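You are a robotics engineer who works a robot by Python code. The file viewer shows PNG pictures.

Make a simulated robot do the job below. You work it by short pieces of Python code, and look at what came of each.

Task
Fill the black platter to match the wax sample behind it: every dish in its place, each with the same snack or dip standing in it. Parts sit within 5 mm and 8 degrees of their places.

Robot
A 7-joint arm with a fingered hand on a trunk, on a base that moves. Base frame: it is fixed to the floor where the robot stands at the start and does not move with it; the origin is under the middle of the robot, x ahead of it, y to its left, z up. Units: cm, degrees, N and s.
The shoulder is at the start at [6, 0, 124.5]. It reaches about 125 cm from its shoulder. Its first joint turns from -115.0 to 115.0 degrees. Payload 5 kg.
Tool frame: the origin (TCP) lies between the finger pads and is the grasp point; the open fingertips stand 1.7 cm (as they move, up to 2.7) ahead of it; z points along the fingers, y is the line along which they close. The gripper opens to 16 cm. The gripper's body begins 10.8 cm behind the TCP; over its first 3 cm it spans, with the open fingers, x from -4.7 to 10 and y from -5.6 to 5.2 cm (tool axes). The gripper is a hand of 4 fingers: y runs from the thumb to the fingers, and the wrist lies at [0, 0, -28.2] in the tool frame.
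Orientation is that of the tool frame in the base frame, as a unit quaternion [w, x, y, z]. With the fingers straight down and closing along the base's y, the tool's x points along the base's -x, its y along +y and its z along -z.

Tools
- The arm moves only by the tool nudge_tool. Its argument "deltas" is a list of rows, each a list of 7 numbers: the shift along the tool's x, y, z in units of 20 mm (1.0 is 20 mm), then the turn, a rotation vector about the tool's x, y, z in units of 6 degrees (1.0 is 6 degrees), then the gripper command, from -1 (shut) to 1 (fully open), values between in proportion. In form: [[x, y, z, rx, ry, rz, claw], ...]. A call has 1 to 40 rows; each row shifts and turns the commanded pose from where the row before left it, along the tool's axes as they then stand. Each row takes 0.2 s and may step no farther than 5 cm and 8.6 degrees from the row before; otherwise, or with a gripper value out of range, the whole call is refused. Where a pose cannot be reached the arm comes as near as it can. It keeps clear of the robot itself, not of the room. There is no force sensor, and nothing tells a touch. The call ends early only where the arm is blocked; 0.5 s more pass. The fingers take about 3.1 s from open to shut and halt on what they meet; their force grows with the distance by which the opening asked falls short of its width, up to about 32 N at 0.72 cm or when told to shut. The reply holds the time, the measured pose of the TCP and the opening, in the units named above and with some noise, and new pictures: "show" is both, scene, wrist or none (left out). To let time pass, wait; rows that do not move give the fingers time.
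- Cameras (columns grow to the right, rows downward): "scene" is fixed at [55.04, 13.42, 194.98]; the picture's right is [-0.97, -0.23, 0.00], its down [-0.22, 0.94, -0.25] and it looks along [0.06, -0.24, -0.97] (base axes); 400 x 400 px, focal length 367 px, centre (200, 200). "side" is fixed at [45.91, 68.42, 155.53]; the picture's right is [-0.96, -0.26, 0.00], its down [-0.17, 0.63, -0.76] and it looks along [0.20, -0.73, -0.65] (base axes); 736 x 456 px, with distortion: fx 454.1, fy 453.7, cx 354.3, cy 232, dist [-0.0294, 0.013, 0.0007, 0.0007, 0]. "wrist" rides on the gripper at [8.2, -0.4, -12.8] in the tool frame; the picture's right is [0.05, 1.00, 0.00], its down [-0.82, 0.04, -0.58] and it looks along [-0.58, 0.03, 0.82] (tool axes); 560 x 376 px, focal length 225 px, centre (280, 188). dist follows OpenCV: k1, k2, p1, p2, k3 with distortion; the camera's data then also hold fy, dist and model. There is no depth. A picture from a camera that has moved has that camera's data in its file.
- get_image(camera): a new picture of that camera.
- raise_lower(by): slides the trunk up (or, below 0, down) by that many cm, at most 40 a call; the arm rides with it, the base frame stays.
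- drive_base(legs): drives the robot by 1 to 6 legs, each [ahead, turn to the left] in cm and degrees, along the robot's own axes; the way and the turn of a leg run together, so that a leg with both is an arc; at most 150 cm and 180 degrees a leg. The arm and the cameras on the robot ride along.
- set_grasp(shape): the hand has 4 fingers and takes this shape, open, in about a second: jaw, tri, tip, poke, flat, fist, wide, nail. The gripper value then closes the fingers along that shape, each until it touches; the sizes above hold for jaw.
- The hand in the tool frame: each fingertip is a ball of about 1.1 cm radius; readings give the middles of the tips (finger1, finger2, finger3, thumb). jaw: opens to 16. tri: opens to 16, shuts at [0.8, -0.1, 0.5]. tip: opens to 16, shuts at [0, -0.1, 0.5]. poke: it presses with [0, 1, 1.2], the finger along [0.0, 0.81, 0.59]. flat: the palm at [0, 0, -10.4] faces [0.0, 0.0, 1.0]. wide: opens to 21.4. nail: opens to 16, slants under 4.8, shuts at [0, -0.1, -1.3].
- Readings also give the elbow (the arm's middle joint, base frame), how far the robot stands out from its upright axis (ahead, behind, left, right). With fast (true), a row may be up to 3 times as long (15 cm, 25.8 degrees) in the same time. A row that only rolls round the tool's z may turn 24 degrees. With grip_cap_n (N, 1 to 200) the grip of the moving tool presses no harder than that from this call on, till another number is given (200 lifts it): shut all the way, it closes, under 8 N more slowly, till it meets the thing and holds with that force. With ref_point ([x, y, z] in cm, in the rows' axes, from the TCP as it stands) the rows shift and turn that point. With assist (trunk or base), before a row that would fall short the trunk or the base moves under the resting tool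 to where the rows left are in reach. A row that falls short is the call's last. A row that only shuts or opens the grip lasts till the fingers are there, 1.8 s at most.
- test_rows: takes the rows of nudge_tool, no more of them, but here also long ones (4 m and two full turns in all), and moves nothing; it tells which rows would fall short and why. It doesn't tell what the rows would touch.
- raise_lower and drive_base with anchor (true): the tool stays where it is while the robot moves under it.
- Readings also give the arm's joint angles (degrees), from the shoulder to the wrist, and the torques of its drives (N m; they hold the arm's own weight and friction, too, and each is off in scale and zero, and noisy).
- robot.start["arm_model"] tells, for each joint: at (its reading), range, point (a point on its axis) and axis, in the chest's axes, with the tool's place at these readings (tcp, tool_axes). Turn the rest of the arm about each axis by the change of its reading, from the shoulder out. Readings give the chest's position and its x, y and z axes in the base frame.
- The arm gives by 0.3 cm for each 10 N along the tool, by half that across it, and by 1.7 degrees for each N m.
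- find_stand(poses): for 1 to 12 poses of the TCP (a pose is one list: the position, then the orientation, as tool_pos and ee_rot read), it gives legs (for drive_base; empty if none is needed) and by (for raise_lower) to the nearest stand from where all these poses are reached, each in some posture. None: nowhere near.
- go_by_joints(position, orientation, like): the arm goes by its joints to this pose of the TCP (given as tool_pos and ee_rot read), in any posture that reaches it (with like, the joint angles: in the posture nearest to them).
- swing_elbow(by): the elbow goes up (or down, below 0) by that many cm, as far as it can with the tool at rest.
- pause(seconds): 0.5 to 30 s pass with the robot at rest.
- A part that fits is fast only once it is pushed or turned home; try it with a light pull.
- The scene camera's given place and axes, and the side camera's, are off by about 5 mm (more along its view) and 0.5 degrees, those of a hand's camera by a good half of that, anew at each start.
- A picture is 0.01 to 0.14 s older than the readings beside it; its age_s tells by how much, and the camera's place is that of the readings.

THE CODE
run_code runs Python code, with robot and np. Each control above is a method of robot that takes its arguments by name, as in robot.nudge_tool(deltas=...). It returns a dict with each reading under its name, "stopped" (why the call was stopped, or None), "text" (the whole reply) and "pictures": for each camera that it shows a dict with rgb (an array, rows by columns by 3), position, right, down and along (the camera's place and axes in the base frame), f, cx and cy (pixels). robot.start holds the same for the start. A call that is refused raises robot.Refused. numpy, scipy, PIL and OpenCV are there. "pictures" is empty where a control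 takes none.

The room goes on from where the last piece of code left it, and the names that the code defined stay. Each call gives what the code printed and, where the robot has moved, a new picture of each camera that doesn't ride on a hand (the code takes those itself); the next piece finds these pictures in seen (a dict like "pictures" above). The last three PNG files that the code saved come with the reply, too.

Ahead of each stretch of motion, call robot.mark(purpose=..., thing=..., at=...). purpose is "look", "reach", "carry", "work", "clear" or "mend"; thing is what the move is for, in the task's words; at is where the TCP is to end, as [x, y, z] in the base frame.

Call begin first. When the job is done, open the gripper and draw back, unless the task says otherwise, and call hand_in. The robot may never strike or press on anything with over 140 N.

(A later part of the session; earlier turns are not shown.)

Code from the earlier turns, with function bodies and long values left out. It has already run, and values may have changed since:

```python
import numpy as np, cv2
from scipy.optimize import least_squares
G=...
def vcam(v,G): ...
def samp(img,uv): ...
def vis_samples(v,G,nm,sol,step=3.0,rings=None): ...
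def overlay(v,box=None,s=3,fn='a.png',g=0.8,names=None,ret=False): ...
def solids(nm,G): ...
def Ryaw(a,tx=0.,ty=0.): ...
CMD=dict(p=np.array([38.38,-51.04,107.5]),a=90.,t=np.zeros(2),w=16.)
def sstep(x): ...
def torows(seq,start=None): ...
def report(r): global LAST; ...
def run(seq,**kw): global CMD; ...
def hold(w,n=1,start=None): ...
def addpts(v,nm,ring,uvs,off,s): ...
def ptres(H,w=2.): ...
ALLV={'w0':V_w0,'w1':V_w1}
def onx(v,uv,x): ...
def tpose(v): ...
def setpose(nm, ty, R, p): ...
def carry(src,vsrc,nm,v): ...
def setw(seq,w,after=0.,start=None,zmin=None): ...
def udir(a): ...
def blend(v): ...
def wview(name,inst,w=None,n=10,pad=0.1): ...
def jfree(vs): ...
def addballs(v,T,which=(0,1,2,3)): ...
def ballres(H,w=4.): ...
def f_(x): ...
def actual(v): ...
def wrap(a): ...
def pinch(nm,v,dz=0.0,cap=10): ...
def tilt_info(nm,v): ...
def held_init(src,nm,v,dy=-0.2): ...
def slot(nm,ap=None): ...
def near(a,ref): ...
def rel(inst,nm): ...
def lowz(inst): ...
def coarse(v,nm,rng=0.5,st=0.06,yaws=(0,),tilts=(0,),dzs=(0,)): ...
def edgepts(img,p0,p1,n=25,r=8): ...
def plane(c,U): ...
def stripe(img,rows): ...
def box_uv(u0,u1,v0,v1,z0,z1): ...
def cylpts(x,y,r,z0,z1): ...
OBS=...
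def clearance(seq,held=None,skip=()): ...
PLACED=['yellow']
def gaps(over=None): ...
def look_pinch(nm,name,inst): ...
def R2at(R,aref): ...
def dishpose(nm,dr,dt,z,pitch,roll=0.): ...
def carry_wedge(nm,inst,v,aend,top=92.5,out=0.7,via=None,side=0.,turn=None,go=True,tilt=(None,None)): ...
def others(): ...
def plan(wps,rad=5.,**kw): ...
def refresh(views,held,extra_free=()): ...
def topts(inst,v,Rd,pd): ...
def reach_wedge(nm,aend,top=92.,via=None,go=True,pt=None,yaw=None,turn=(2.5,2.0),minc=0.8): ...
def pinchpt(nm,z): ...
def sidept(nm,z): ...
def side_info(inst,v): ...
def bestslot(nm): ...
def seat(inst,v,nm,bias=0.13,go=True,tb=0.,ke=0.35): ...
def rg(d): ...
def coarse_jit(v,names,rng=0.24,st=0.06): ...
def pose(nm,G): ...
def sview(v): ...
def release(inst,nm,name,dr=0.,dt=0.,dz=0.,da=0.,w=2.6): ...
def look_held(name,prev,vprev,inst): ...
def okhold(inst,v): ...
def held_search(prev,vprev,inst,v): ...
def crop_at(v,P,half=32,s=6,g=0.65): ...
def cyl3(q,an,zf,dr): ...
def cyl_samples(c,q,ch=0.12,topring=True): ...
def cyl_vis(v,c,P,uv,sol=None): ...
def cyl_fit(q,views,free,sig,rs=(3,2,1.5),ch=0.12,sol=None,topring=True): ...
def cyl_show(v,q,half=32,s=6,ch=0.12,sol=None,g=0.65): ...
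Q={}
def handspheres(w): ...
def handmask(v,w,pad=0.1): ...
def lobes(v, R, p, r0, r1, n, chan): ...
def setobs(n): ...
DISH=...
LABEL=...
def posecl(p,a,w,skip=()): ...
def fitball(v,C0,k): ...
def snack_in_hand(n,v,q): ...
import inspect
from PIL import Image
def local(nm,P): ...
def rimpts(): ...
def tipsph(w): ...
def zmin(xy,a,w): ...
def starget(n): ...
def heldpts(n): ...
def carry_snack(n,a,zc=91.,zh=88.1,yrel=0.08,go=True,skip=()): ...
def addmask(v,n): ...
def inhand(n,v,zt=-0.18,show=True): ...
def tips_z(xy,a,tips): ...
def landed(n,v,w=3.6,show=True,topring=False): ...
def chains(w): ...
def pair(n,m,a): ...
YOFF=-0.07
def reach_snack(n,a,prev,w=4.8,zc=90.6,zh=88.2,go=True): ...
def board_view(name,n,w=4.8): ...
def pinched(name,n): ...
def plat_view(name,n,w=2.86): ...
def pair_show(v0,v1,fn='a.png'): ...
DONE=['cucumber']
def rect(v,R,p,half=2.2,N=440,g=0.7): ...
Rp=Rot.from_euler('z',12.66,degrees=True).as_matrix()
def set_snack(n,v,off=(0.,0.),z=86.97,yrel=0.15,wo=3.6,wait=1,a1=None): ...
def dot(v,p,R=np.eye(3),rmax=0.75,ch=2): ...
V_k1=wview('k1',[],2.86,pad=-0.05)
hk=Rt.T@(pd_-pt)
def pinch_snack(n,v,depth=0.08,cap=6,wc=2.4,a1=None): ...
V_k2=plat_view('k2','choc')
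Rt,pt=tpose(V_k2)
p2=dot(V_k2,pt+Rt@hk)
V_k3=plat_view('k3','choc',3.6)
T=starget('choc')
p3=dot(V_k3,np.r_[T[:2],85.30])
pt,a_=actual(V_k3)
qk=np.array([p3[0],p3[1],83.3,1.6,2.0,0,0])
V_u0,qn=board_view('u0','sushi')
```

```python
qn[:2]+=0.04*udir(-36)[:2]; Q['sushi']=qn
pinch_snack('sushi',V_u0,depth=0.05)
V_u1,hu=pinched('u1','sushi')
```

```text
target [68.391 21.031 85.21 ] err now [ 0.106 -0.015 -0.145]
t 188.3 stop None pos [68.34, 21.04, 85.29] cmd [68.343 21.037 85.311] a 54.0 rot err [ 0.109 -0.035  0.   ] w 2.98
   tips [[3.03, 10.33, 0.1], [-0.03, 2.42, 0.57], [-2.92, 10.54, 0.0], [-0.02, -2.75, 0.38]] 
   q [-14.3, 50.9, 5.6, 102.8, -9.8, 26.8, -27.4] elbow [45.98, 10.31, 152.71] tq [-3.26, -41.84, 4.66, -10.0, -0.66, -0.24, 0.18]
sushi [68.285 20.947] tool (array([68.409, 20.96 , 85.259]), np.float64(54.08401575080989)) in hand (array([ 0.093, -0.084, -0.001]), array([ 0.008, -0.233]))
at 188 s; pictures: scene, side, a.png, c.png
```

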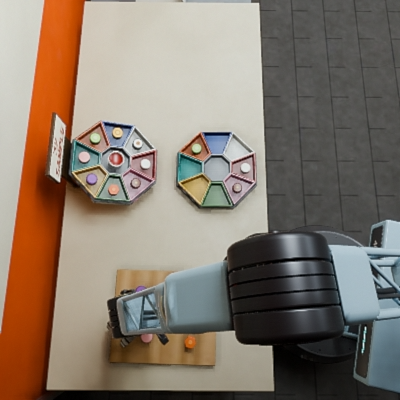

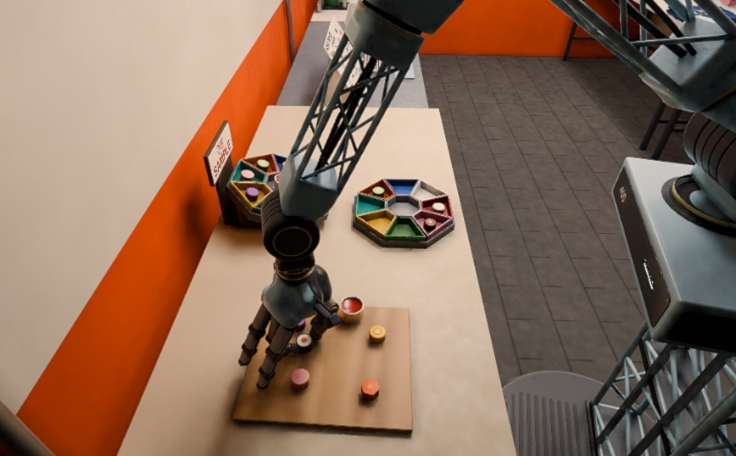

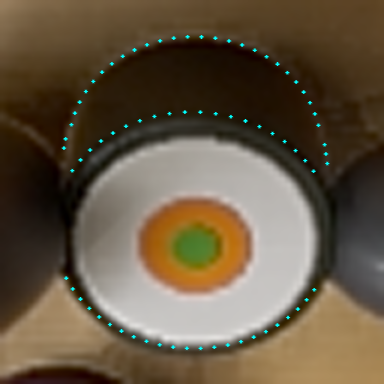

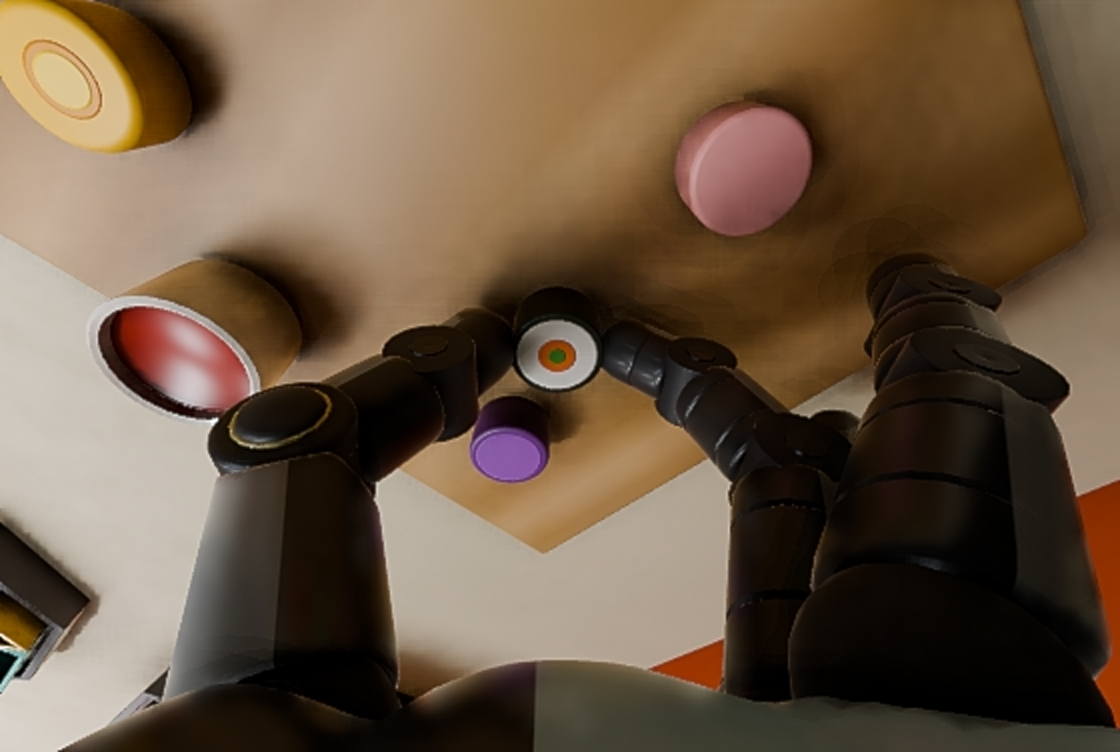

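```python
def carry_snack(n,a,zc=91.,zh=88.1,yrel=0.15,go=True,off=(0,0)):
    T=starget(n); p=T+yrel*udir(a)-Ryaw(a)@[off[0],off[1],0]; p[2]=zh; p0=CMD['p']
    seq=plan([np.r_[p0[:2],zc],np.r_[p[:2],zc],p],a=a,rad=[(3.2,7.),(7.,2.2)],turn=(3.,3.),slow0=(0.8,0.9),slow=(1.,0.9))
    cl=clearance(seq,held=heldpts(n),skip=(n,)); print(len(seq),'rows',cl); assert min(x for k,x in cl.items() if k!='dishes')>0.7 and cl['dishes']>0.3
    tr=robot.test_rows(deltas=torows(seq)); assert 'every row is in reach' in tr['text'],tr['text']
    if go:
        robot.mark(purpose='carry',thing=LABEL[n],at=[float(p[0]),float(p[1]),86.95]); run(seq); OBS.pop(n,None)
    return seq
seq=carry_snack('sushi',54.,zh=88.1,off=(0.04,-0.06))
V_u2=plat_view('u2','sushi'); pair_show(V_u1,V_u2)
def zinfo(n): a=CMD['a']; xy=starget(n)[:2]+0.2*udir(a)[:2]; print('tips',tips_z(xy,a,np.array(LAST['fingertips'])),'opened',np.round(zmin(xy,a,3.6),2))
zinfo('sushi')
```

```text
19 rows {'sample': 8.9, 'sign': 20.8, 'wall': 19.9, 'dip': 2.3, 'purple': 1.8, 'pinkS': 2.4, 'carrot': 9.4, 'yellowS': 5.8, 'dishes': 0.8, 'cucumber': 2.7, 'whiteS': 2.9, 'choc': 3.6}
t 192.5 stop None pos [53.29, -32.87, 87.97] cmd [ 53.233 -32.649  88.1  ] a 54.0 rot err [0. 0. 0.] w 2.98
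   tips [[2.95, 9.44, 0.37], [-0.03, 2.42, 0.57], [-2.96, 9.42, 0.41], [-0.02, -2.75, 0.38]] 
   q [42.6, 43.7, 9.5, 116.3, -18.3, 21.4, -72.6] elbow [33.84, -24.91, 157.67] tq [-3.63, -36.96, 4.19, -8.5, -0.46, -0.3, 0.27]
u2 1149 med|e| 0.30; 
jit [-0.003  0.048 -0.082  0.022  0.017 -0.015] tool (array([ 53.221, -32.867,  88.083]), np.float64(54.12331655279214))
tips [ 0.    0.   86.71 86.91] opened [86.27 86.93]
at 193 s; pictures: scene, side, c.png, a.png
```

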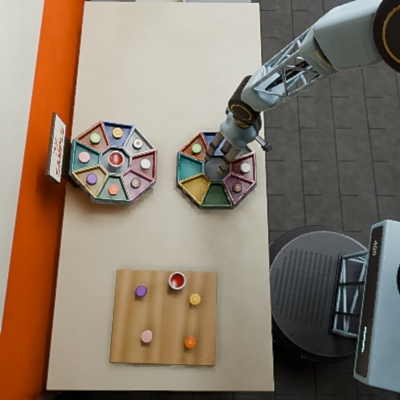

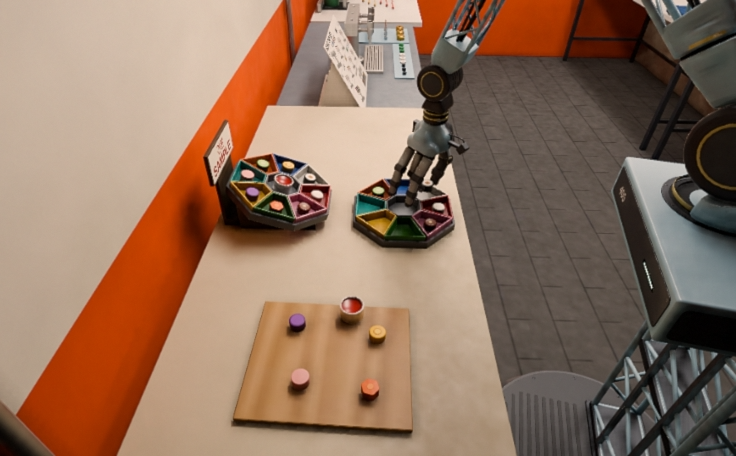

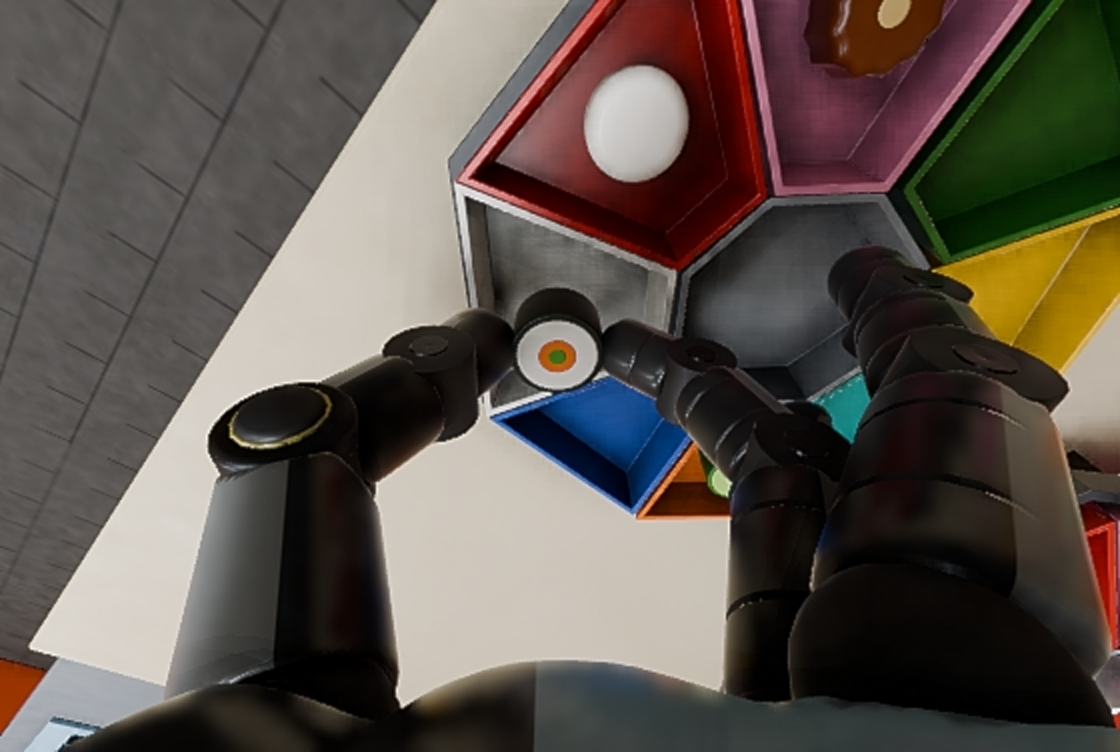

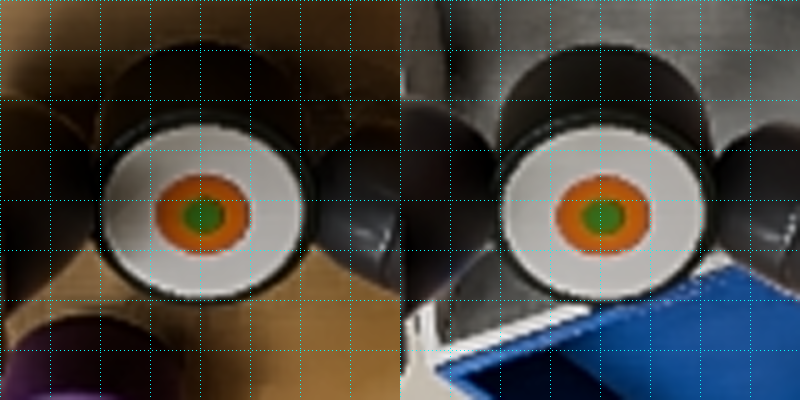

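```python
set_snack('sushi',V_u2,off=(0.05,-0.07),z=86.97,yrel=0.12)
V_u3=plat_view('u3','sushi',3.6); qu=landed('sushi',V_u3)
old={k:G[k].copy() for k in others()}
refresh([V_k2,V_k3,V_u2,V_u3],[])
for k in PLACED: rel(k+'P',k)
```

```text
target [ 53.229 -32.671  86.97 ] err [-0.012 -0.218 -0.017]
t 194.2 stop None pos [53.28, -32.61, 86.96] cmd [ 53.234 -32.584  86.977] a 54.0 rot err [0. 0. 0.] w 3.61
   tips [[2.99, 9.6, 0.31], [0.08, 2.69, 0.47], [-2.96, 9.7, 0.33], [-0.01, -2.82, 0.3]] 
   q [42.0, 44.8, 9.0, 116.2, -18.6, 20.3, -72.1] elbow [35.0, -25.07, 157.27] tq [-0.98, -37.41, 3.14, -8.81, -0.76, 0.15, 0.26]
u3 1128 med|e| 0.31; 
jit [-0.016 -0.019 -0.114  0.012  0.044  0.002] tool (array([ 53.181, -32.565,  87.037]), np.float64(54.132052088267464))
sushi landed [ 53.088 -32.672] vs target [0.011 0.124] in tool axes rel. TCP [ 0.013 -0.141]
   radial 8.95 tangential -0.14
k2 1369 med|e| 0.17; k3 1497 med|e| 0.16; u2 1168 med|e| 0.15; u3 1153 med|e| 0.18; 
shifts {'ctrP': [0.02, -0.07, 0.72], 'orangeP': [0.07, -0.03, 0.54], 'whiteP': [-0.07, -0.04, 0.69], 'blueP': [-0.04, 0.03, -0.85], 'redP': [0.09, 0.05, -0.37], 'pinkP': [0.11, -0.01, -0.46], 'greenP': [0.02, 0.03, -0.52]}
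yellowP vs slot: radial -0.12 tangential -0.05 yaw -0.05 z/tilt [0. 0. 0.]
tealP vs slot: radial -0.06 tangential -0.10 yaw -0.22 z/tilt [0. 0. 0.]
orangeP vs slot: radial +0.11 tangential -0.06 yaw +1.15 z/tilt [0. 0. 0.]
whiteP vs slot: radial +0.16 tangential -0.24 yaw +0.15 z/tilt [0. 0. 0.]
blueP vs slot: radial +0.04 tangential -0.07 yaw +0.86 z/tilt [0. 0. 0.]
redP vs slot: radial +0.02 tangential -0.01 yaw +0.20 z/tilt [0. 0. 0.]
pinkP vs slot: radial -0.13 tangential +0.01 yaw +1.70 z/tilt [0. 0. 0.]
greenP vs slot: radial +0.17 tangential -0.14 yaw +0.16 z/tilt [0. 0. 0.]
at 194 s; pictures: scene, side, c.png, a.png
```

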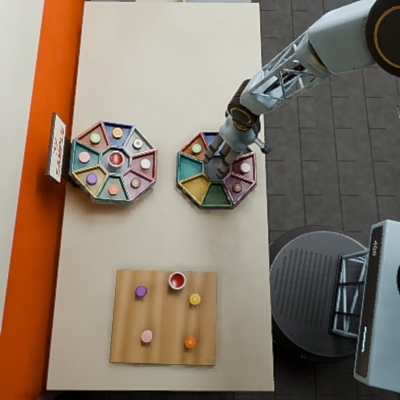

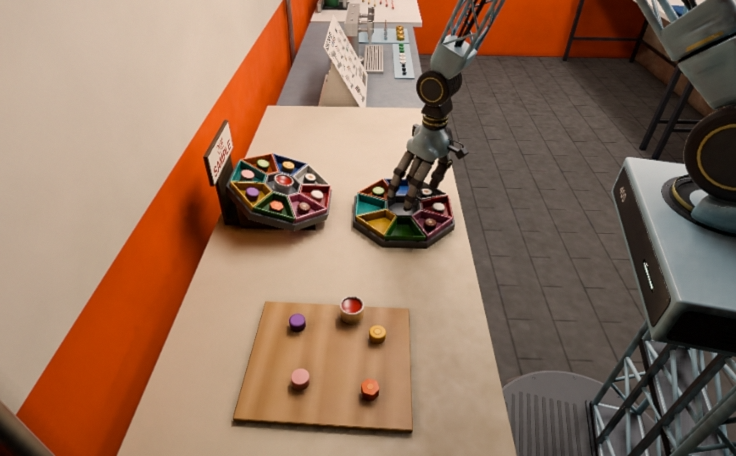

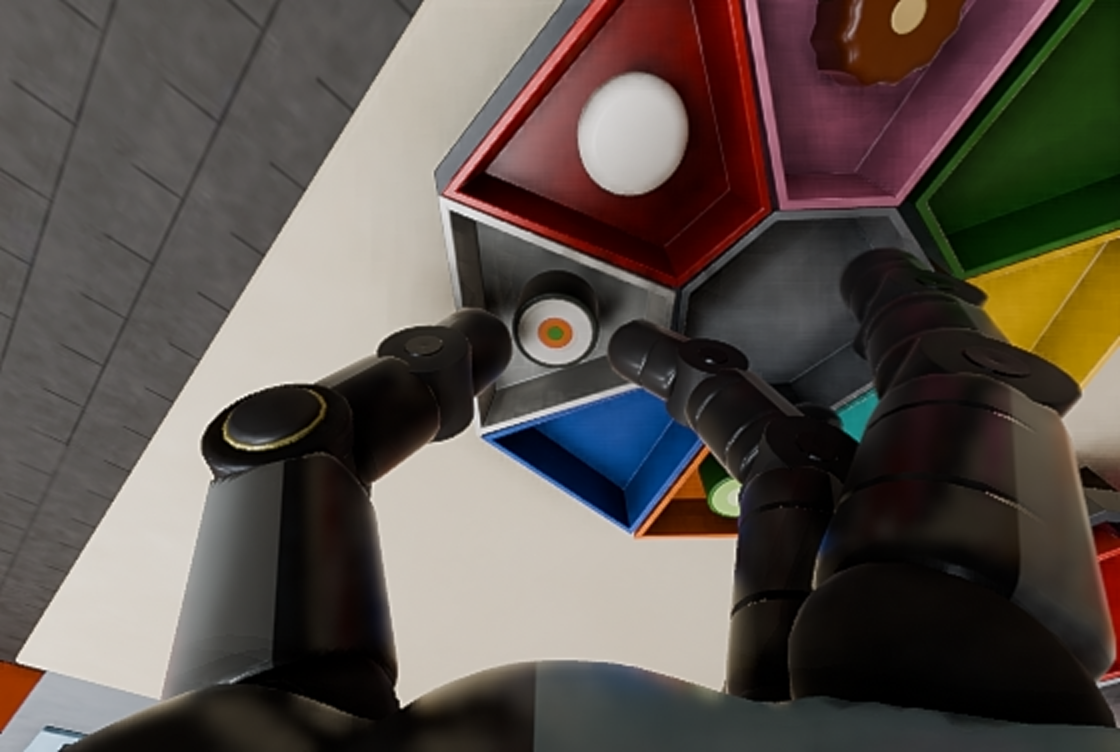

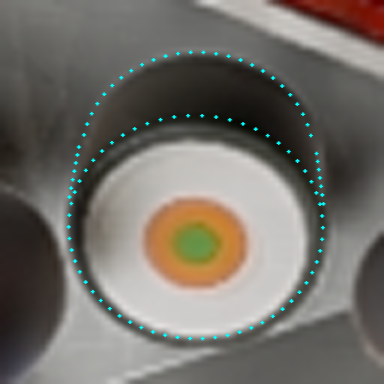

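```python
Q['sushi']=qu; setobs('sushi'); DONE.append('sushi'); RIM=rimpts()
print([(a,float(min(pair('yellowS',m,a) for m in ['purple','pinkS','dip','carrot']).round(1))) for a in range(30,75,5)])
seq=reach_snack('yellowS',52.,'sushi')
V_y0,qn=board_view('ys0','yellowS')
```

```text
[(30, 1.6), (35, 1.6), (40, 1.7), (45, 2.1), (50, 2.8), (55, 2.0), (60, 1.1), (65, 0.3), (70, -0.5)]
16 rows {'sample': 10.8, 'sign': 27.3, 'wall': 33.5, 'dip': 2.0, 'purple': 4.1, 'pinkS': 2.9, 'carrot': 2.4, 'yellowS': 1.2, 'cucumber': 2.6, 'whiteS': 3.3, 'choc': 3.4, 'sushi': 0.3}
every row is in reach
fingertips at the last pose, as now be
t 198.0 stop None pos [55.44, 15.33, 88.22] cmd [55.545 15.366 88.2  ] a 52.0 rot err [0.146 0.071 0.066] w 4.99
   tips [[2.92, 12.34, -1.43], [0.05, 3.44, 0.57], [-2.95, 12.41, -1.44], [-0.06, -3.72, 0.4]] 
   q [-15.7, 40.4, 1.8, 124.4, -4.8, 15.4, -30.2] elbow [40.31, 9.78, 159.54] tq [-1.44, -34.47, 3.22, -8.63, -0.5, -0.27, 0.26]
yellowS was [55.502 15.311] now [55.53 15.28] tool (array([55.479, 15.315, 88.169]), np.float64(51.97441074558664))
at 198 s; pictures: scene, side, a.png, c.png
```

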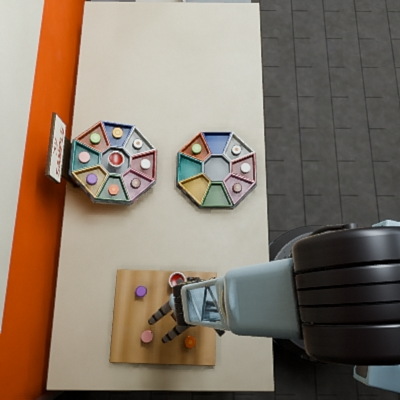

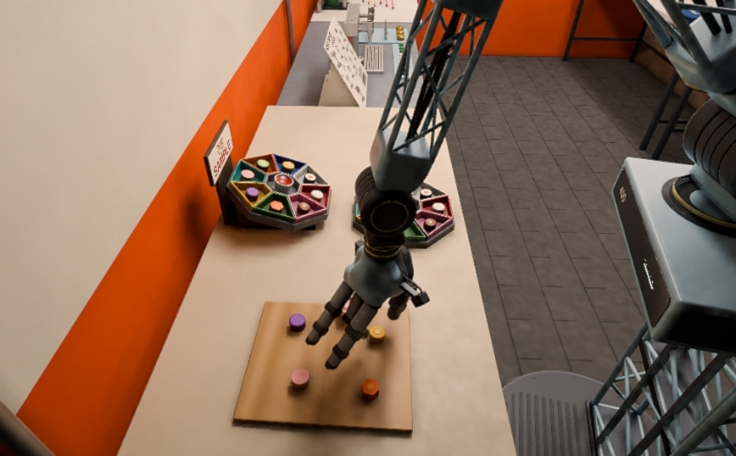

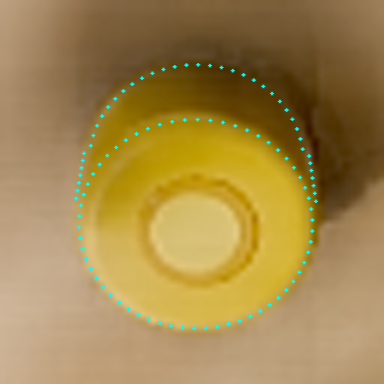

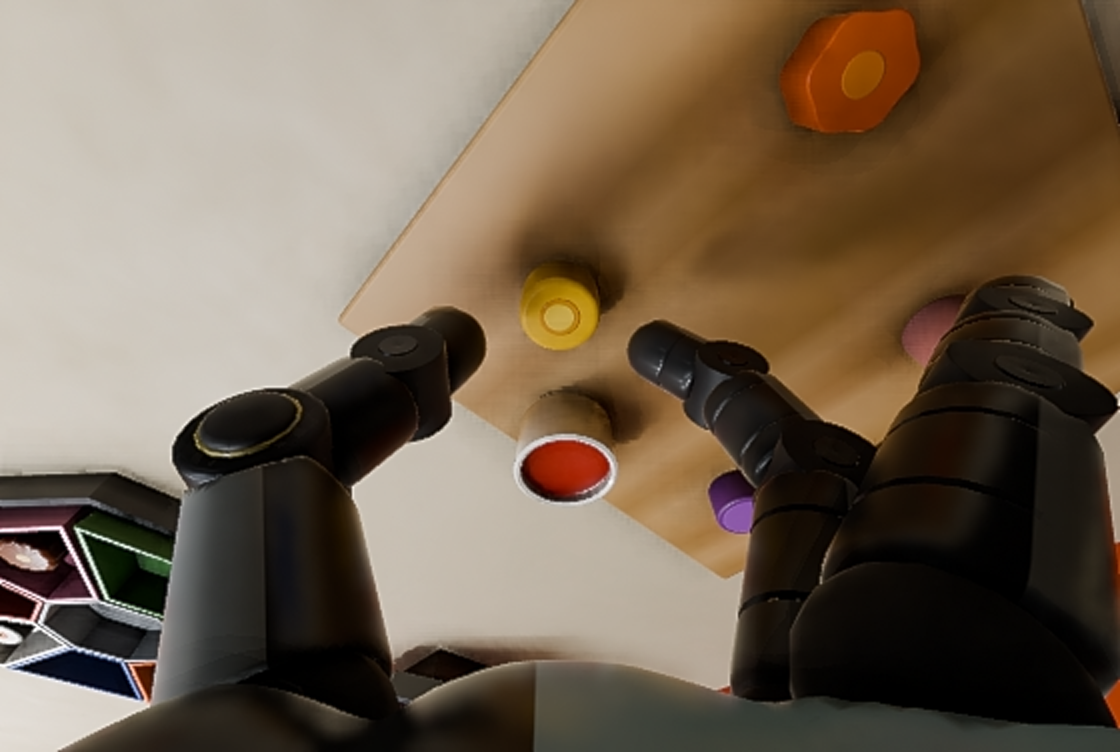

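```python
Q['yellowS']=qn
pinch_snack('yellowS',V_y0,depth=0.13)
V_y1,hy=pinched('ys1','yellowS')
```

```text
target [55.573 15.335 85.13 ] err now [-0.066 -0.051 -0.031]
t 200.7 stop None pos [55.55, 15.38, 85.01] cmd [55.603 15.358 85.152] a 52.0 rot err [0.    0.    0.066] w 3.15
   tips [[3.04, 10.37, 0.08], [-0.03, 2.31, 0.49], [-2.97, 10.73, -0.21], [0.06, -2.68, 0.3]] 
   q [-15.9, 44.2, 1.5, 123.5, -5.1, 12.5, -30.0] elbow [42.34, 10.69, 157.34] tq [-4.32, -34.93, 2.97, -7.1, -0.81, -0.2, 0.24]
yellowS [55.495 15.23 ] tool (array([55.61 , 15.3  , 84.954]), np.float64(51.89056489067372)) in hand (array([ 0.048, -0.126, -0.305]), array([ 0.069, -0.18 ]))
at 201 s; pictures: scene, side, a.png, c.png
```

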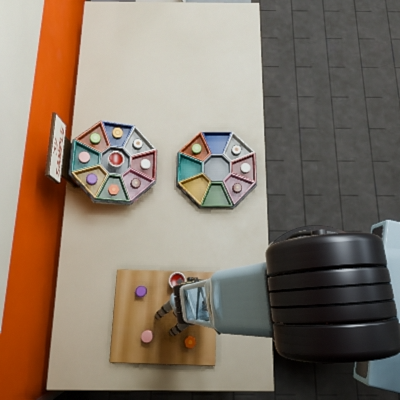

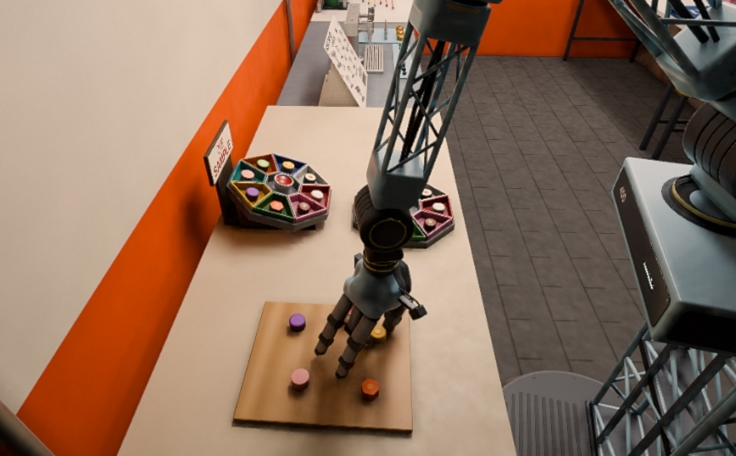

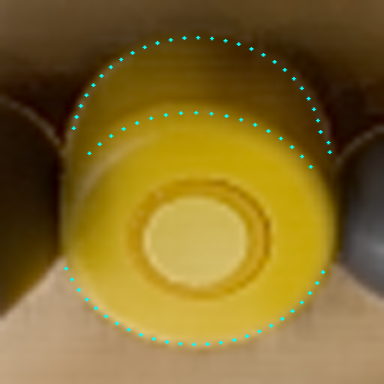

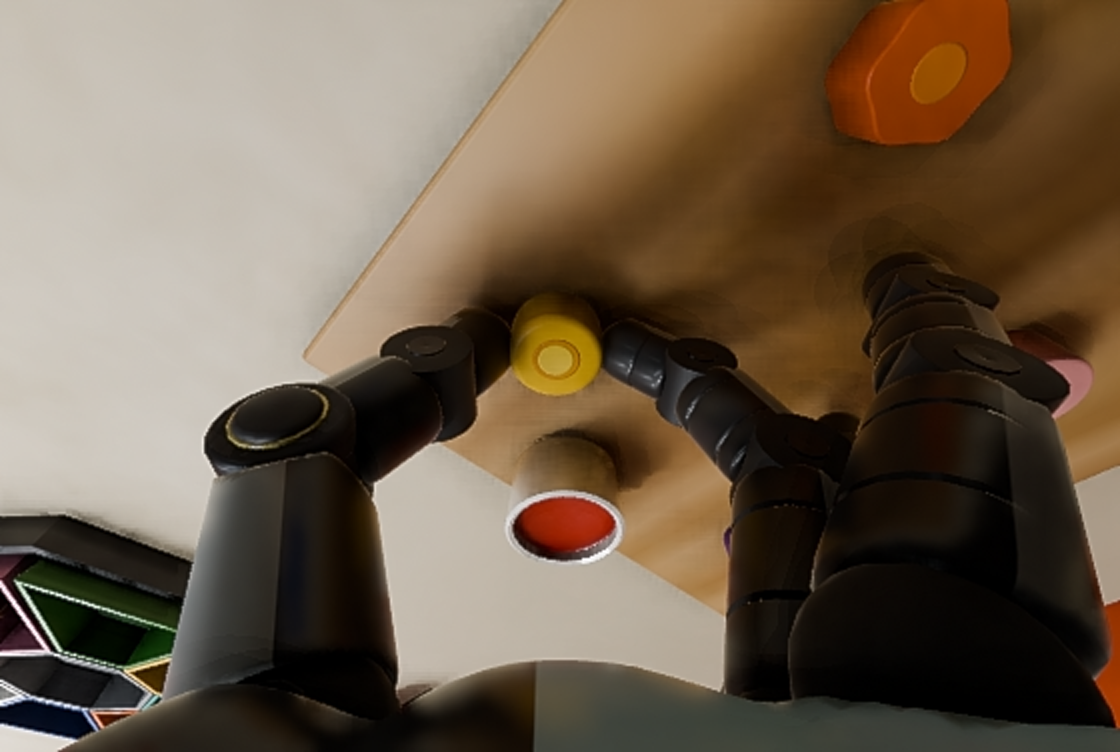

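```python
seq=carry_snack('yellowS',70.,zh=87.9,off=(0.03,-0.1),yrel=0.12)
V_y2=plat_view('ys2','yellowS'); pair_show(V_y1,V_y2); zinfo('yellowS')
```

```text
17 rows {'sample': 7.7, 'sign': 26.5, 'wall': 33.4, 'dip': 1.9, 'purple': 4.3, 'pinkS': 2.4, 'carrot': 2.3, 'dishes': 0.6, 'cucumber': 1.3, 'whiteS': 5.4, 'choc': 4.3, 'sushi': 3.4}
t 204.6 stop None pos [59.95, -33.8, 87.8] cmd [ 60.024 -33.817  87.9  ] a 70.0 rot err [ 0.093 -0.133  0.149] w 3.11
   tips [[2.98, 9.4, 0.35], [-0.03, 2.31, 0.49], [-3.0, 10.0, 0.29], [0.06, -2.68, 0.3]] 
   q [42.5, 47.8, 13.4, 107.0, -21.8, 27.6, -83.8] elbow [35.9, -26.32, 155.02] tq [-1.98, -39.94, 5.1, -9.77, -0.66, -0.17, 0.31]
ys2 1377 med|e| 0.16; 
jit [-0.009  0.035  0.004 -0.047  0.008  0.08 ] tool (array([ 59.933, -33.858,  87.786]), np.float64(69.97417084529691))
tips [ 0.   86.46 86.32 86.52] opened [86.9  86.81]
at 205 s; pictures: scene, side, c.png, a.png
```

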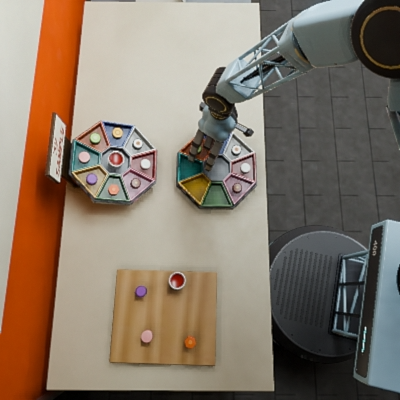

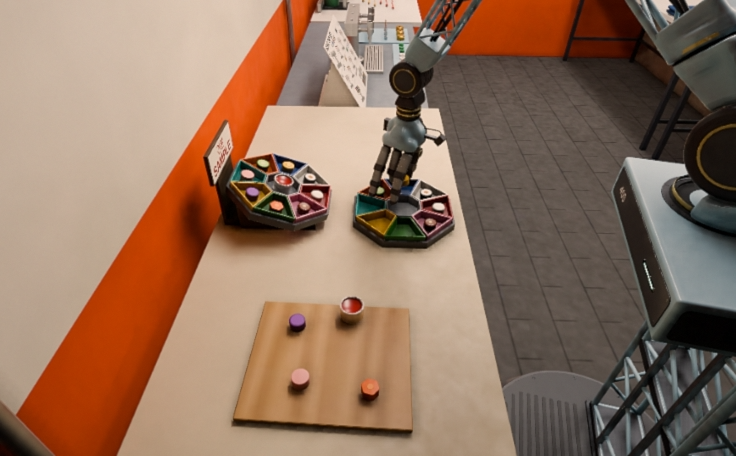

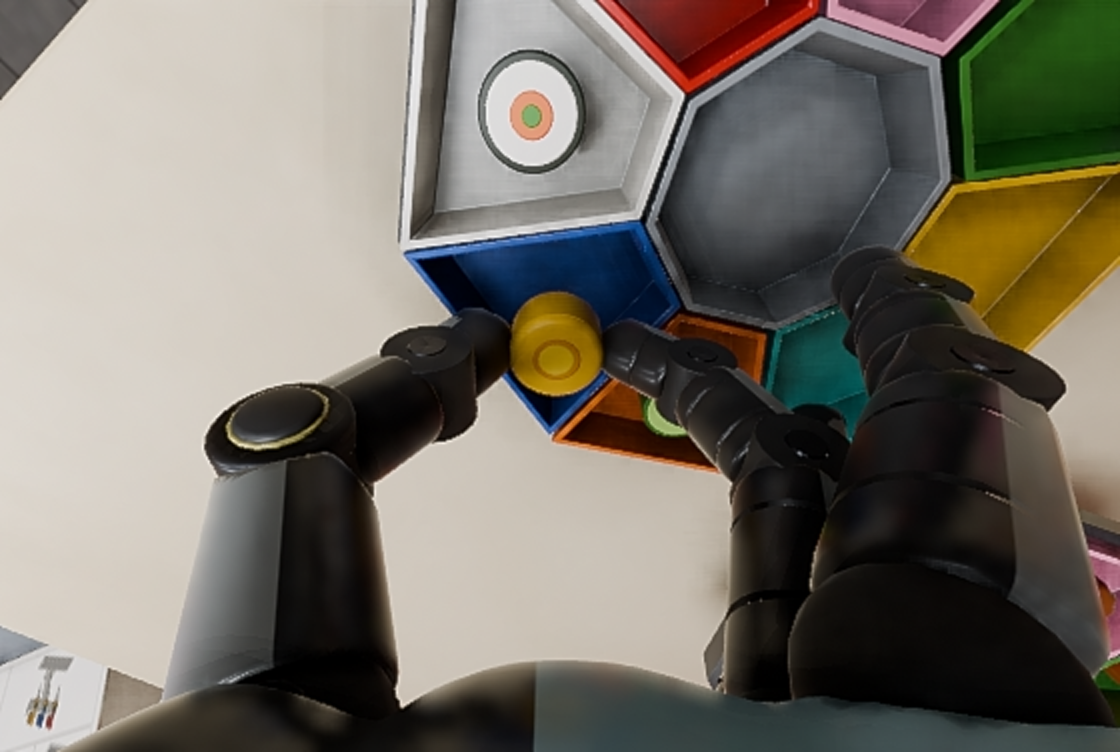

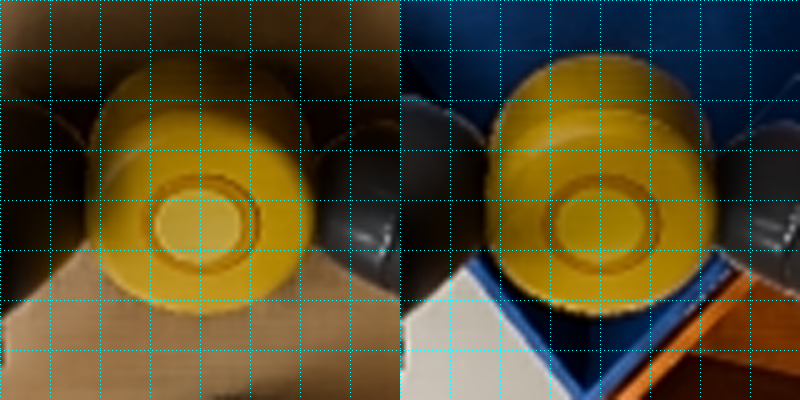

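```python
set_snack('yellowS',V_y2,off=(0.03,-0.11),z=86.93,yrel=0.11)
V_y3=plat_view('ys3','yellowS',3.6); qy=landed('yellowS',V_y3)
```

```text
target [ 60.024 -33.817  86.93 ] err [-0.09  -0.041 -0.114]
t 206.2 stop None pos [59.99, -33.8, 86.96] cmd [ 60.06  -33.801  86.976] a 70.0 rot err [ 0.073 -0.245  0.149] w 3.43
   tips [[2.98, 9.4, 0.35], [0.01, 2.68, 0.5], [-3.0, 10.0, 0.29], [-0.01, -2.92, 0.34]] 
   q [42.2, 48.6, 13.0, 106.7, -22.0, 26.9, -83.5] elbow [36.54, -26.36, 154.41] tq [-1.95, -38.98, 4.95, -10.07, -0.64, -0.28, 0.29]
ys3 1331 med|e| 0.19; 
jit [ 0.062  0.055 -0.022 -0.044 -0.042  0.063] tool (array([ 60.026, -33.795,  86.936]), np.float64(69.92961526204276))
yellowS landed [ 60.217 -33.953] vs target [0.297 0.06 ] in tool axes rel. TCP [-0.233 -0.083]
   radial 9.04 tangential 0.25
at 206 s; pictures: scene, side, c.png, a.png
```

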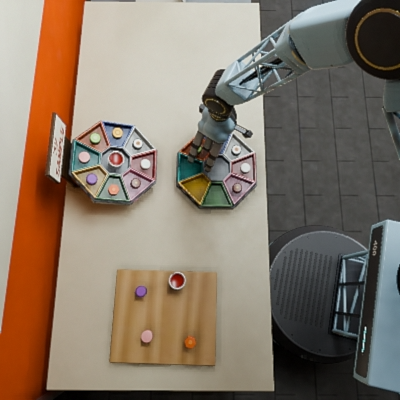

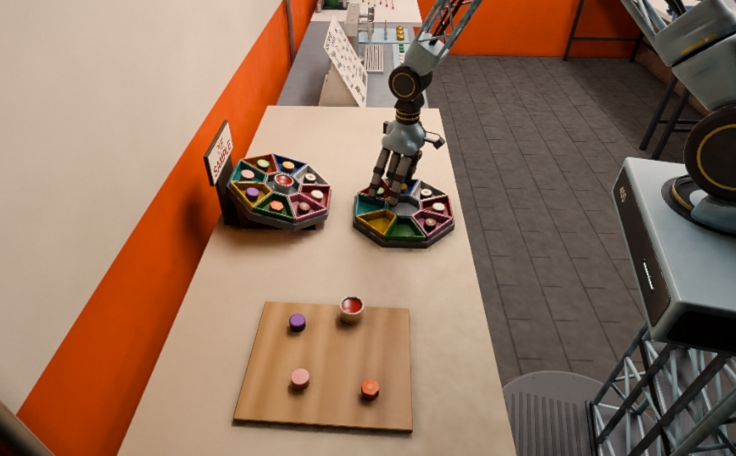

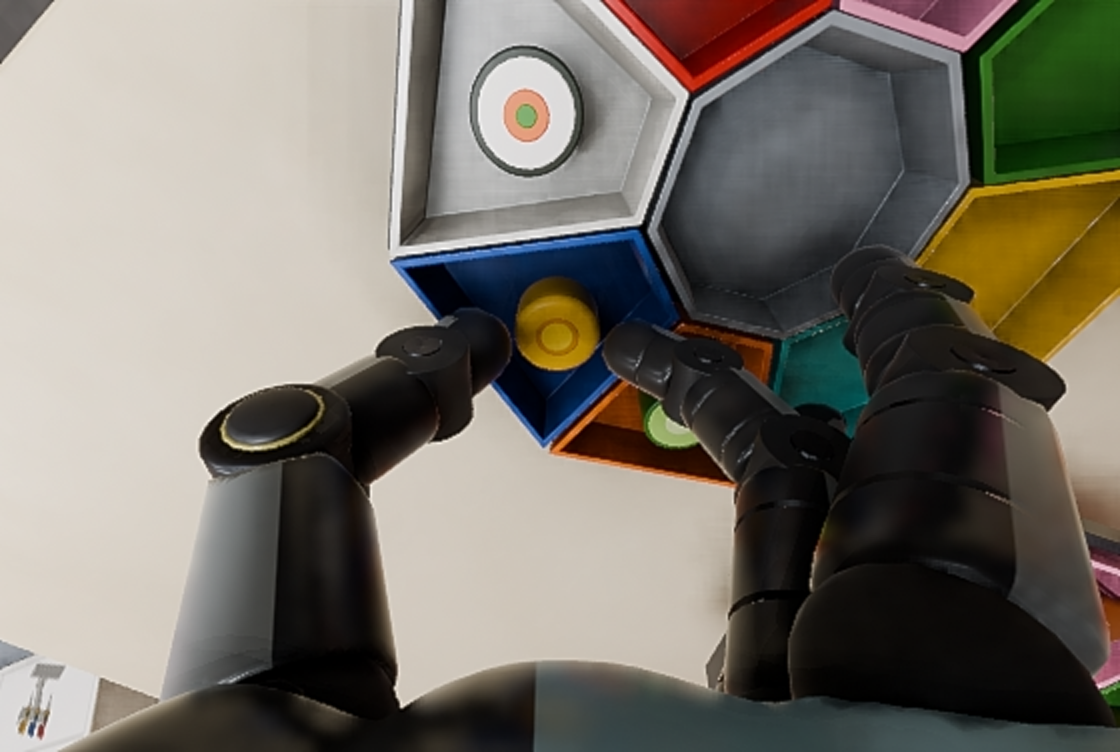

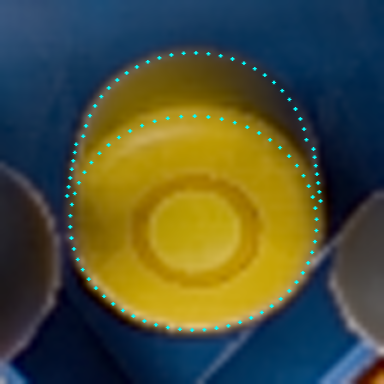

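```python
def ringc(v,p,r0=0.45,r1=0.95,sign=-1,chan=(0.3,0.6,0.1),edge=False):
    c=vcam(v,G); p=np.array(p,float); an=np.linspace(0,2*np.pi,72,endpoint=False); D=np.c_[np.cos(an),np.sin(an),0*an]
    for it in range(4):
        rr=np.linspace(r0,r1,51); pr=samp(c.img,c.proj(p+rr[None,:,None]*D[:,None]))@np.array(chan,np.float32)
        if edge: g=sign*(pr[:,6:]-pr[:,:-6]); rad=rr[3:-3][g.argmax(1)]
        else: rad=rr[(sign*pr).argmax(1)]
        A=np.c_[np.ones(72),D[:,:2]]; x=least_squares(lambda x:A@x-rad,[rad.mean(),0,0],loss='cauchy',f_scale=0.04).x; p[:2]+=x[1:]
    return p,x[0]
rays=[]
for k in ['u0','u1','c0','c1','ys0','s0']:
    v=ALLV[k]; c=vcam(v,G); u=c.proj(np.array([55.5,15.3,85.28]))
    if 25<u[0]<535 and 25<u[1]<320:
        p,r_=ringc(v,[55.52,15.3,85.28]); d=(p-c.p)/np.linalg.norm(p-c.p); rays.append((c.p,d)); print(k,p,round(r_,3),d)
A=sum(np.eye(3)-np.outer(d,d) for o,d in rays); b=sum((np.eye(3)-np.outer(d,d))@o for o,d in rays); print('tri',np.linalg.solve(A,b))
refresh([V_y2,V_y3],[])
for z in (85.30,85.35,85.40):
    p,r_=ringc(V_y3,[60.2,-33.95,z]); A_=slot('blue')[1]; e=np.r_[p[:2]-G['plat'][:2],0]; d=G['blueP']; e2=np.r_[p[:2]-d[:2],0]
    print(z,p,round(r_,3),'platter r,t',round(e@udir(A_),2),round(e@udir(A_+90),2),'dish r,t',round(e2@udir(d[2])+12.15,2),round(e2@udir(d[2]+90),2))
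rel('blueP','blue')
for v in (V_y2,V_y3,V_u3):
    p,r_=ringc(v,[53.09,-32.67,85.35],0.4,0.95,sign=1,chan=(0,0,1),edge=True); print('sushi',v['name'],p,r_)
```

```text
u0 [55.454 15.251 85.28 ] 0.768 [-0.311 -0.523 -0.793]
u1 [55.457 15.27  85.28 ] 0.772 [-0.35  -0.586 -0.731]
c0 [55.504 15.302 85.28 ] 0.76 [ 0.211 -0.569 -0.795]
ys0 [55.572 15.33  85.28 ] 0.729 [ 0.381 -0.269 -0.885]
s0 [55.485 15.308 85.28 ] 0.751 [ 0.188 -0.499 -0.846]
tri [55.495 15.353 85.38 ]
ys2 1358 med|e| 0.13; ys3 1299 med|e| 0.13; 
shifts {'tealP': [-0.01, 0.02, -0.08], 'orangeP': [0.02, -0.04, -0.23], 'blueP': [-0.02, -0.03, 0.49], 'redP': [-0.02, 0.01, 0.07], 'pinkP': [0.02, 0.02, -0.28]}
85.3 [ 60.241 -33.913  85.3  ] 0.728 platter r,t 9.01 0.28 dish r,t 8.93 0.44
85.35 [ 60.214 -33.904  85.35 ] 0.726 platter r,t 8.99 0.25 dish r,t 8.91 0.42
85.4 [ 60.185 -33.894  85.4  ] 0.723 platter r,t 8.97 0.23 dish r,t 8.89 0.4
blueP vs slot: radial +0.06 tangential -0.09 yaw +1.35 z/tilt [0. 0. 0.]
sushi ys2 [ 53.17  -32.618  85.35 ] 0.640658149215904
sushi ys3 [ 53.169 -32.617  85.35 ] 0.6406850911864405
sushi u3 [ 53.21  -32.721  85.35 ] 0.6370123461465795
at 206 s; pictures: none, as the robot has not moved
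```

```python
for k in PLACED: rel(k+'P',k)
print(G['ctrP'][:2]-G['plat'][:2])
overlay(V_y3,box=(180,0,400,240),s=5,fn='a.png')
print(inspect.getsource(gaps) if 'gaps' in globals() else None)
print(G['pd'],G['sap'],G['tp'])
```

```text
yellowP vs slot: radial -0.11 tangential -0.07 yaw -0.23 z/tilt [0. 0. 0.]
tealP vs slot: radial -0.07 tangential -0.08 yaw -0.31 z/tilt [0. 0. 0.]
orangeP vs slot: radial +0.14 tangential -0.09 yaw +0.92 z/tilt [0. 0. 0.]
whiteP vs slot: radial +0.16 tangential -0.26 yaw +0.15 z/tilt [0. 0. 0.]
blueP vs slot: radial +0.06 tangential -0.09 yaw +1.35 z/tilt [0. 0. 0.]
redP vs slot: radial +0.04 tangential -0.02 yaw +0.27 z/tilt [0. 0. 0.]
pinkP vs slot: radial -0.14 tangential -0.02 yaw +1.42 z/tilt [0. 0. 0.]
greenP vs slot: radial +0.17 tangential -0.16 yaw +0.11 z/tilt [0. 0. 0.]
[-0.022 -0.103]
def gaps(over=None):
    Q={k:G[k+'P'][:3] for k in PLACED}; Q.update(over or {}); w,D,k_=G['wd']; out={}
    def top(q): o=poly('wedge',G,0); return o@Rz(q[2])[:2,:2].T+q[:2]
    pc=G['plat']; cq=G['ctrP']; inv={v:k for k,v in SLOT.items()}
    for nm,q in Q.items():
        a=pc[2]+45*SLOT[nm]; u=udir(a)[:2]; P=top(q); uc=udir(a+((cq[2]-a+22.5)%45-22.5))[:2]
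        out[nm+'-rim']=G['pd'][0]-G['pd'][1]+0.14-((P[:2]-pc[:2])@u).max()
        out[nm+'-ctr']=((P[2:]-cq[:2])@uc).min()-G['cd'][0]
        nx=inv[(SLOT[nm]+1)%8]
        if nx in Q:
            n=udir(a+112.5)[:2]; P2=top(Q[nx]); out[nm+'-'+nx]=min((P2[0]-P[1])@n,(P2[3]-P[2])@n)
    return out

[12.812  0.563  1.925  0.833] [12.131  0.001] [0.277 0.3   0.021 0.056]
at 206 s; pictures: a.png
```

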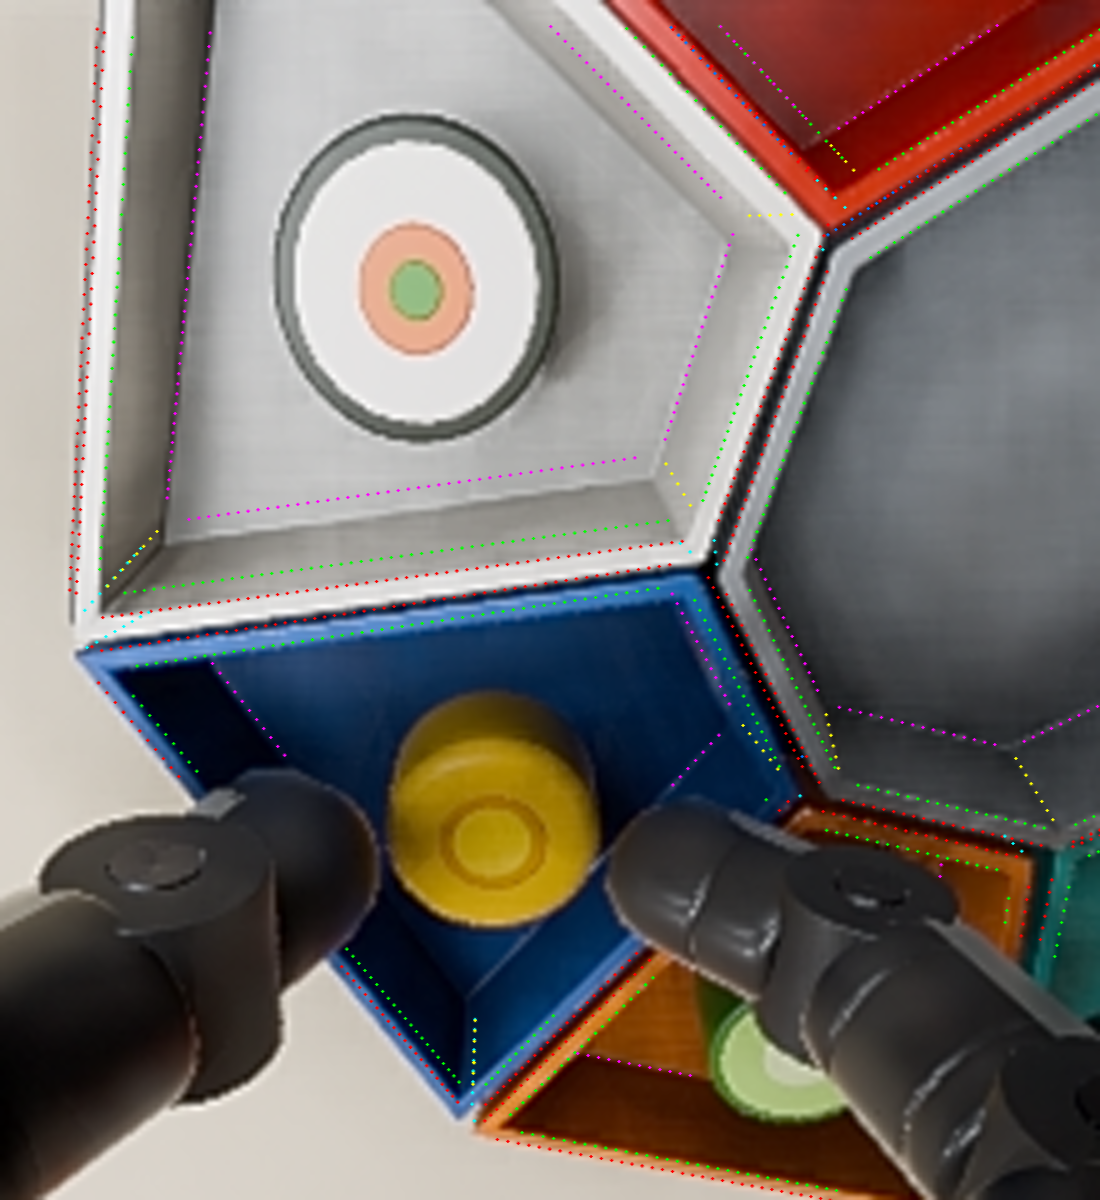

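```python
def score(nm,views):
    s=[]
    for v in views:
        c=vcam(v,G); sol=SOLC[v['name']]; r=vis_samples(v,G,nm,sol,step=3.)
        if r is None: continue
        ia,ib,la,rg_,uv,t=r; n=np.c_[-t[:,1],t[:,0]]; k=np.isin(rg_,(0,1,3))
        if k.sum(): s.append(np.sqrt(np.linalg.norm(samp(c.img,(uv+0.6*n)[k][:,None])-samp(c.img,(uv-0.6*n)[k][:,None]),axis=-1)).ravel())
    return np.concatenate(s).mean()
VV=[V_k2,V_k3,V_u2,V_u3,V_y2,V_y3]
SOLC={v['name']:sum([solids(n,G) for n in v['inst']],[]) for v in VV}
A_=slot('white')[1]; G['whiteP'][:2]+=(0.26*udir(A_+90)-0.05*udir(A_))[:2]
refresh(VV,[]); refresh(VV,[])
for k in PLACED: rel(k+'P',k)
print('ctr',G['ctrP'][:2]-G['plat'][:2]); print({k:round(float(x),2) for k,x in gaps().items()})
overlay(V_y3,box=(180,0,400,240),s=5,fn='a.png')
overlay(V_u3,box=(200,0,480,280),s=4,fn='b.png')
def report_snack(n,p):
    if n=='dip':
        print('dip vs platter',np.round(p[:2]-G['plat'][:2],2),'vs dish',np.round(p[:2]-G['ctrP'][:2],2)); return
    A_=slot(DISH[n])[1]; e=np.r_[p[:2]-G['plat'][:2],0]; d=G[DISH[n]+'P']; e2=np.r_[p[:2]-d[:2],0]
    a=np.array([e@udir(A_)-9,e@udir(A_+90)]); b=np.array([e2@udir(d[2])+3.13,e2@udir(d[2]+90)])
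    print('%-9s'%n,np.round(p[:2],2),'platter dr,dt',np.round(a,2),'|%.2f|'%np.linalg.norm(a),' dish dr,dt',np.round(b,2),'|%.2f|'%np.linalg.norm(b))
report_snack('yellowS',ringc(V_y3,[60.2,-33.95,85.40])[0])
for v in (V_y2,V_y3,V_u3): report_snack('sushi',ringc(v,[53.13,-32.67,85.38],0.4,0.95,sign=1,chan=(0,0,1),edge=True)[0])
```

```text
k2 1421 med|e| 0.15; k3 1523 med|e| 0.15; u2 1209 med|e| 0.15; u3 1176 med|e| 0.18; ys2 1415 med|e| 0.12; ys3 1361 med|e| 0.13; 
shifts {'tealP': [0.02, -0.02, -0.08], 'whiteP': [0.02, -0.08, 0.08], 'blueP': [0.03, 0.02, -0.57], 'pinkP': [-0.0, -0.02, 0.14]}
k2 1418 med|e| 0.15; k3 1525 med|e| 0.15; u2 1209 med|e| 0.15; u3 1180 med|e| 0.18; ys2 1418 med|e| 0.12; ys3 1362 med|e| 0.13; 
shifts {}
yellowP vs slot: radial -0.11 tangential -0.06 yaw -0.09 z/tilt [0. 0. 0.]
tealP vs slot: radial -0.05 tangential -0.10 yaw -0.40 z/tilt [0. 0. 0.]
orangeP vs slot: radial +0.15 tangential -0.09 yaw +0.92 z/tilt [0. 0. 0.]
whiteP vs slot: radial +0.16 tangential +0.07 yaw +0.24 z/tilt [0. 0. 0.]
blueP vs slot: radial +0.05 tangential -0.06 yaw +0.73 z/tilt [0. 0. 0.]
redP vs slot: radial +0.03 tangential -0.01 yaw +0.28 z/tilt [0. 0. 0.]
pinkP vs slot: radial -0.15 tangential -0.00 yaw +1.57 z/tilt [0. 0. 0.]
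greenP vs slot: radial +0.16 tangential -0.15 yaw +0.19 z/tilt [0. 0. 0.]
ctr [-0.014 -0.103]
{'yellow-rim': 0.31, 'yellow-ctr': 0.09, 'yellow-green': 0.07, 'teal-rim': 0.22, 'teal-ctr': 0.08, 'teal-yellow': 0.1, 'orange-rim': -0.02, 'orange-ctr': 0.24, 'orange-teal': 0.14, 'white-rim': 0.03, 'white-ctr': 0.18, 'white-blue': 0.07, 'blue-rim': 0.1, 'blue-ctr': 0.08, 'blue-orange': 0.19, 'red-rim': 0.16, 'red-ctr': 0.1, 'red-white': 0.3, 'pink-rim': 0.22, 'pink-ctr': 0.04, 'pink-red': 0.07, 'green-rim': 0.03, 'green-ctr': 0.37, 'green-pink': 0.15}
yellowS   [ 60.19 -33.9 ] platter dr,dt [-0.02  0.24] |0.24|  dish dr,dt [-0.11  0.34] |0.36|
sushi     [ 53.18 -32.62] platter dr,dt [-0.14 -0.09] |0.17|  dish dr,dt [-0.35 -0.14] |0.38|
sushi     [ 53.17 -32.62] platter dr,dt [-0.14 -0.1 ] |0.17|  dish dr,dt [-0.35 -0.15] |0.38|
sushi     [ 53.19 -32.72] platter dr,dt [-0.07 -0.03] |0.08|  dish dr,dt [-0.28 -0.08] |0.29|
at 206 s; pictures: a.png, b.png
```

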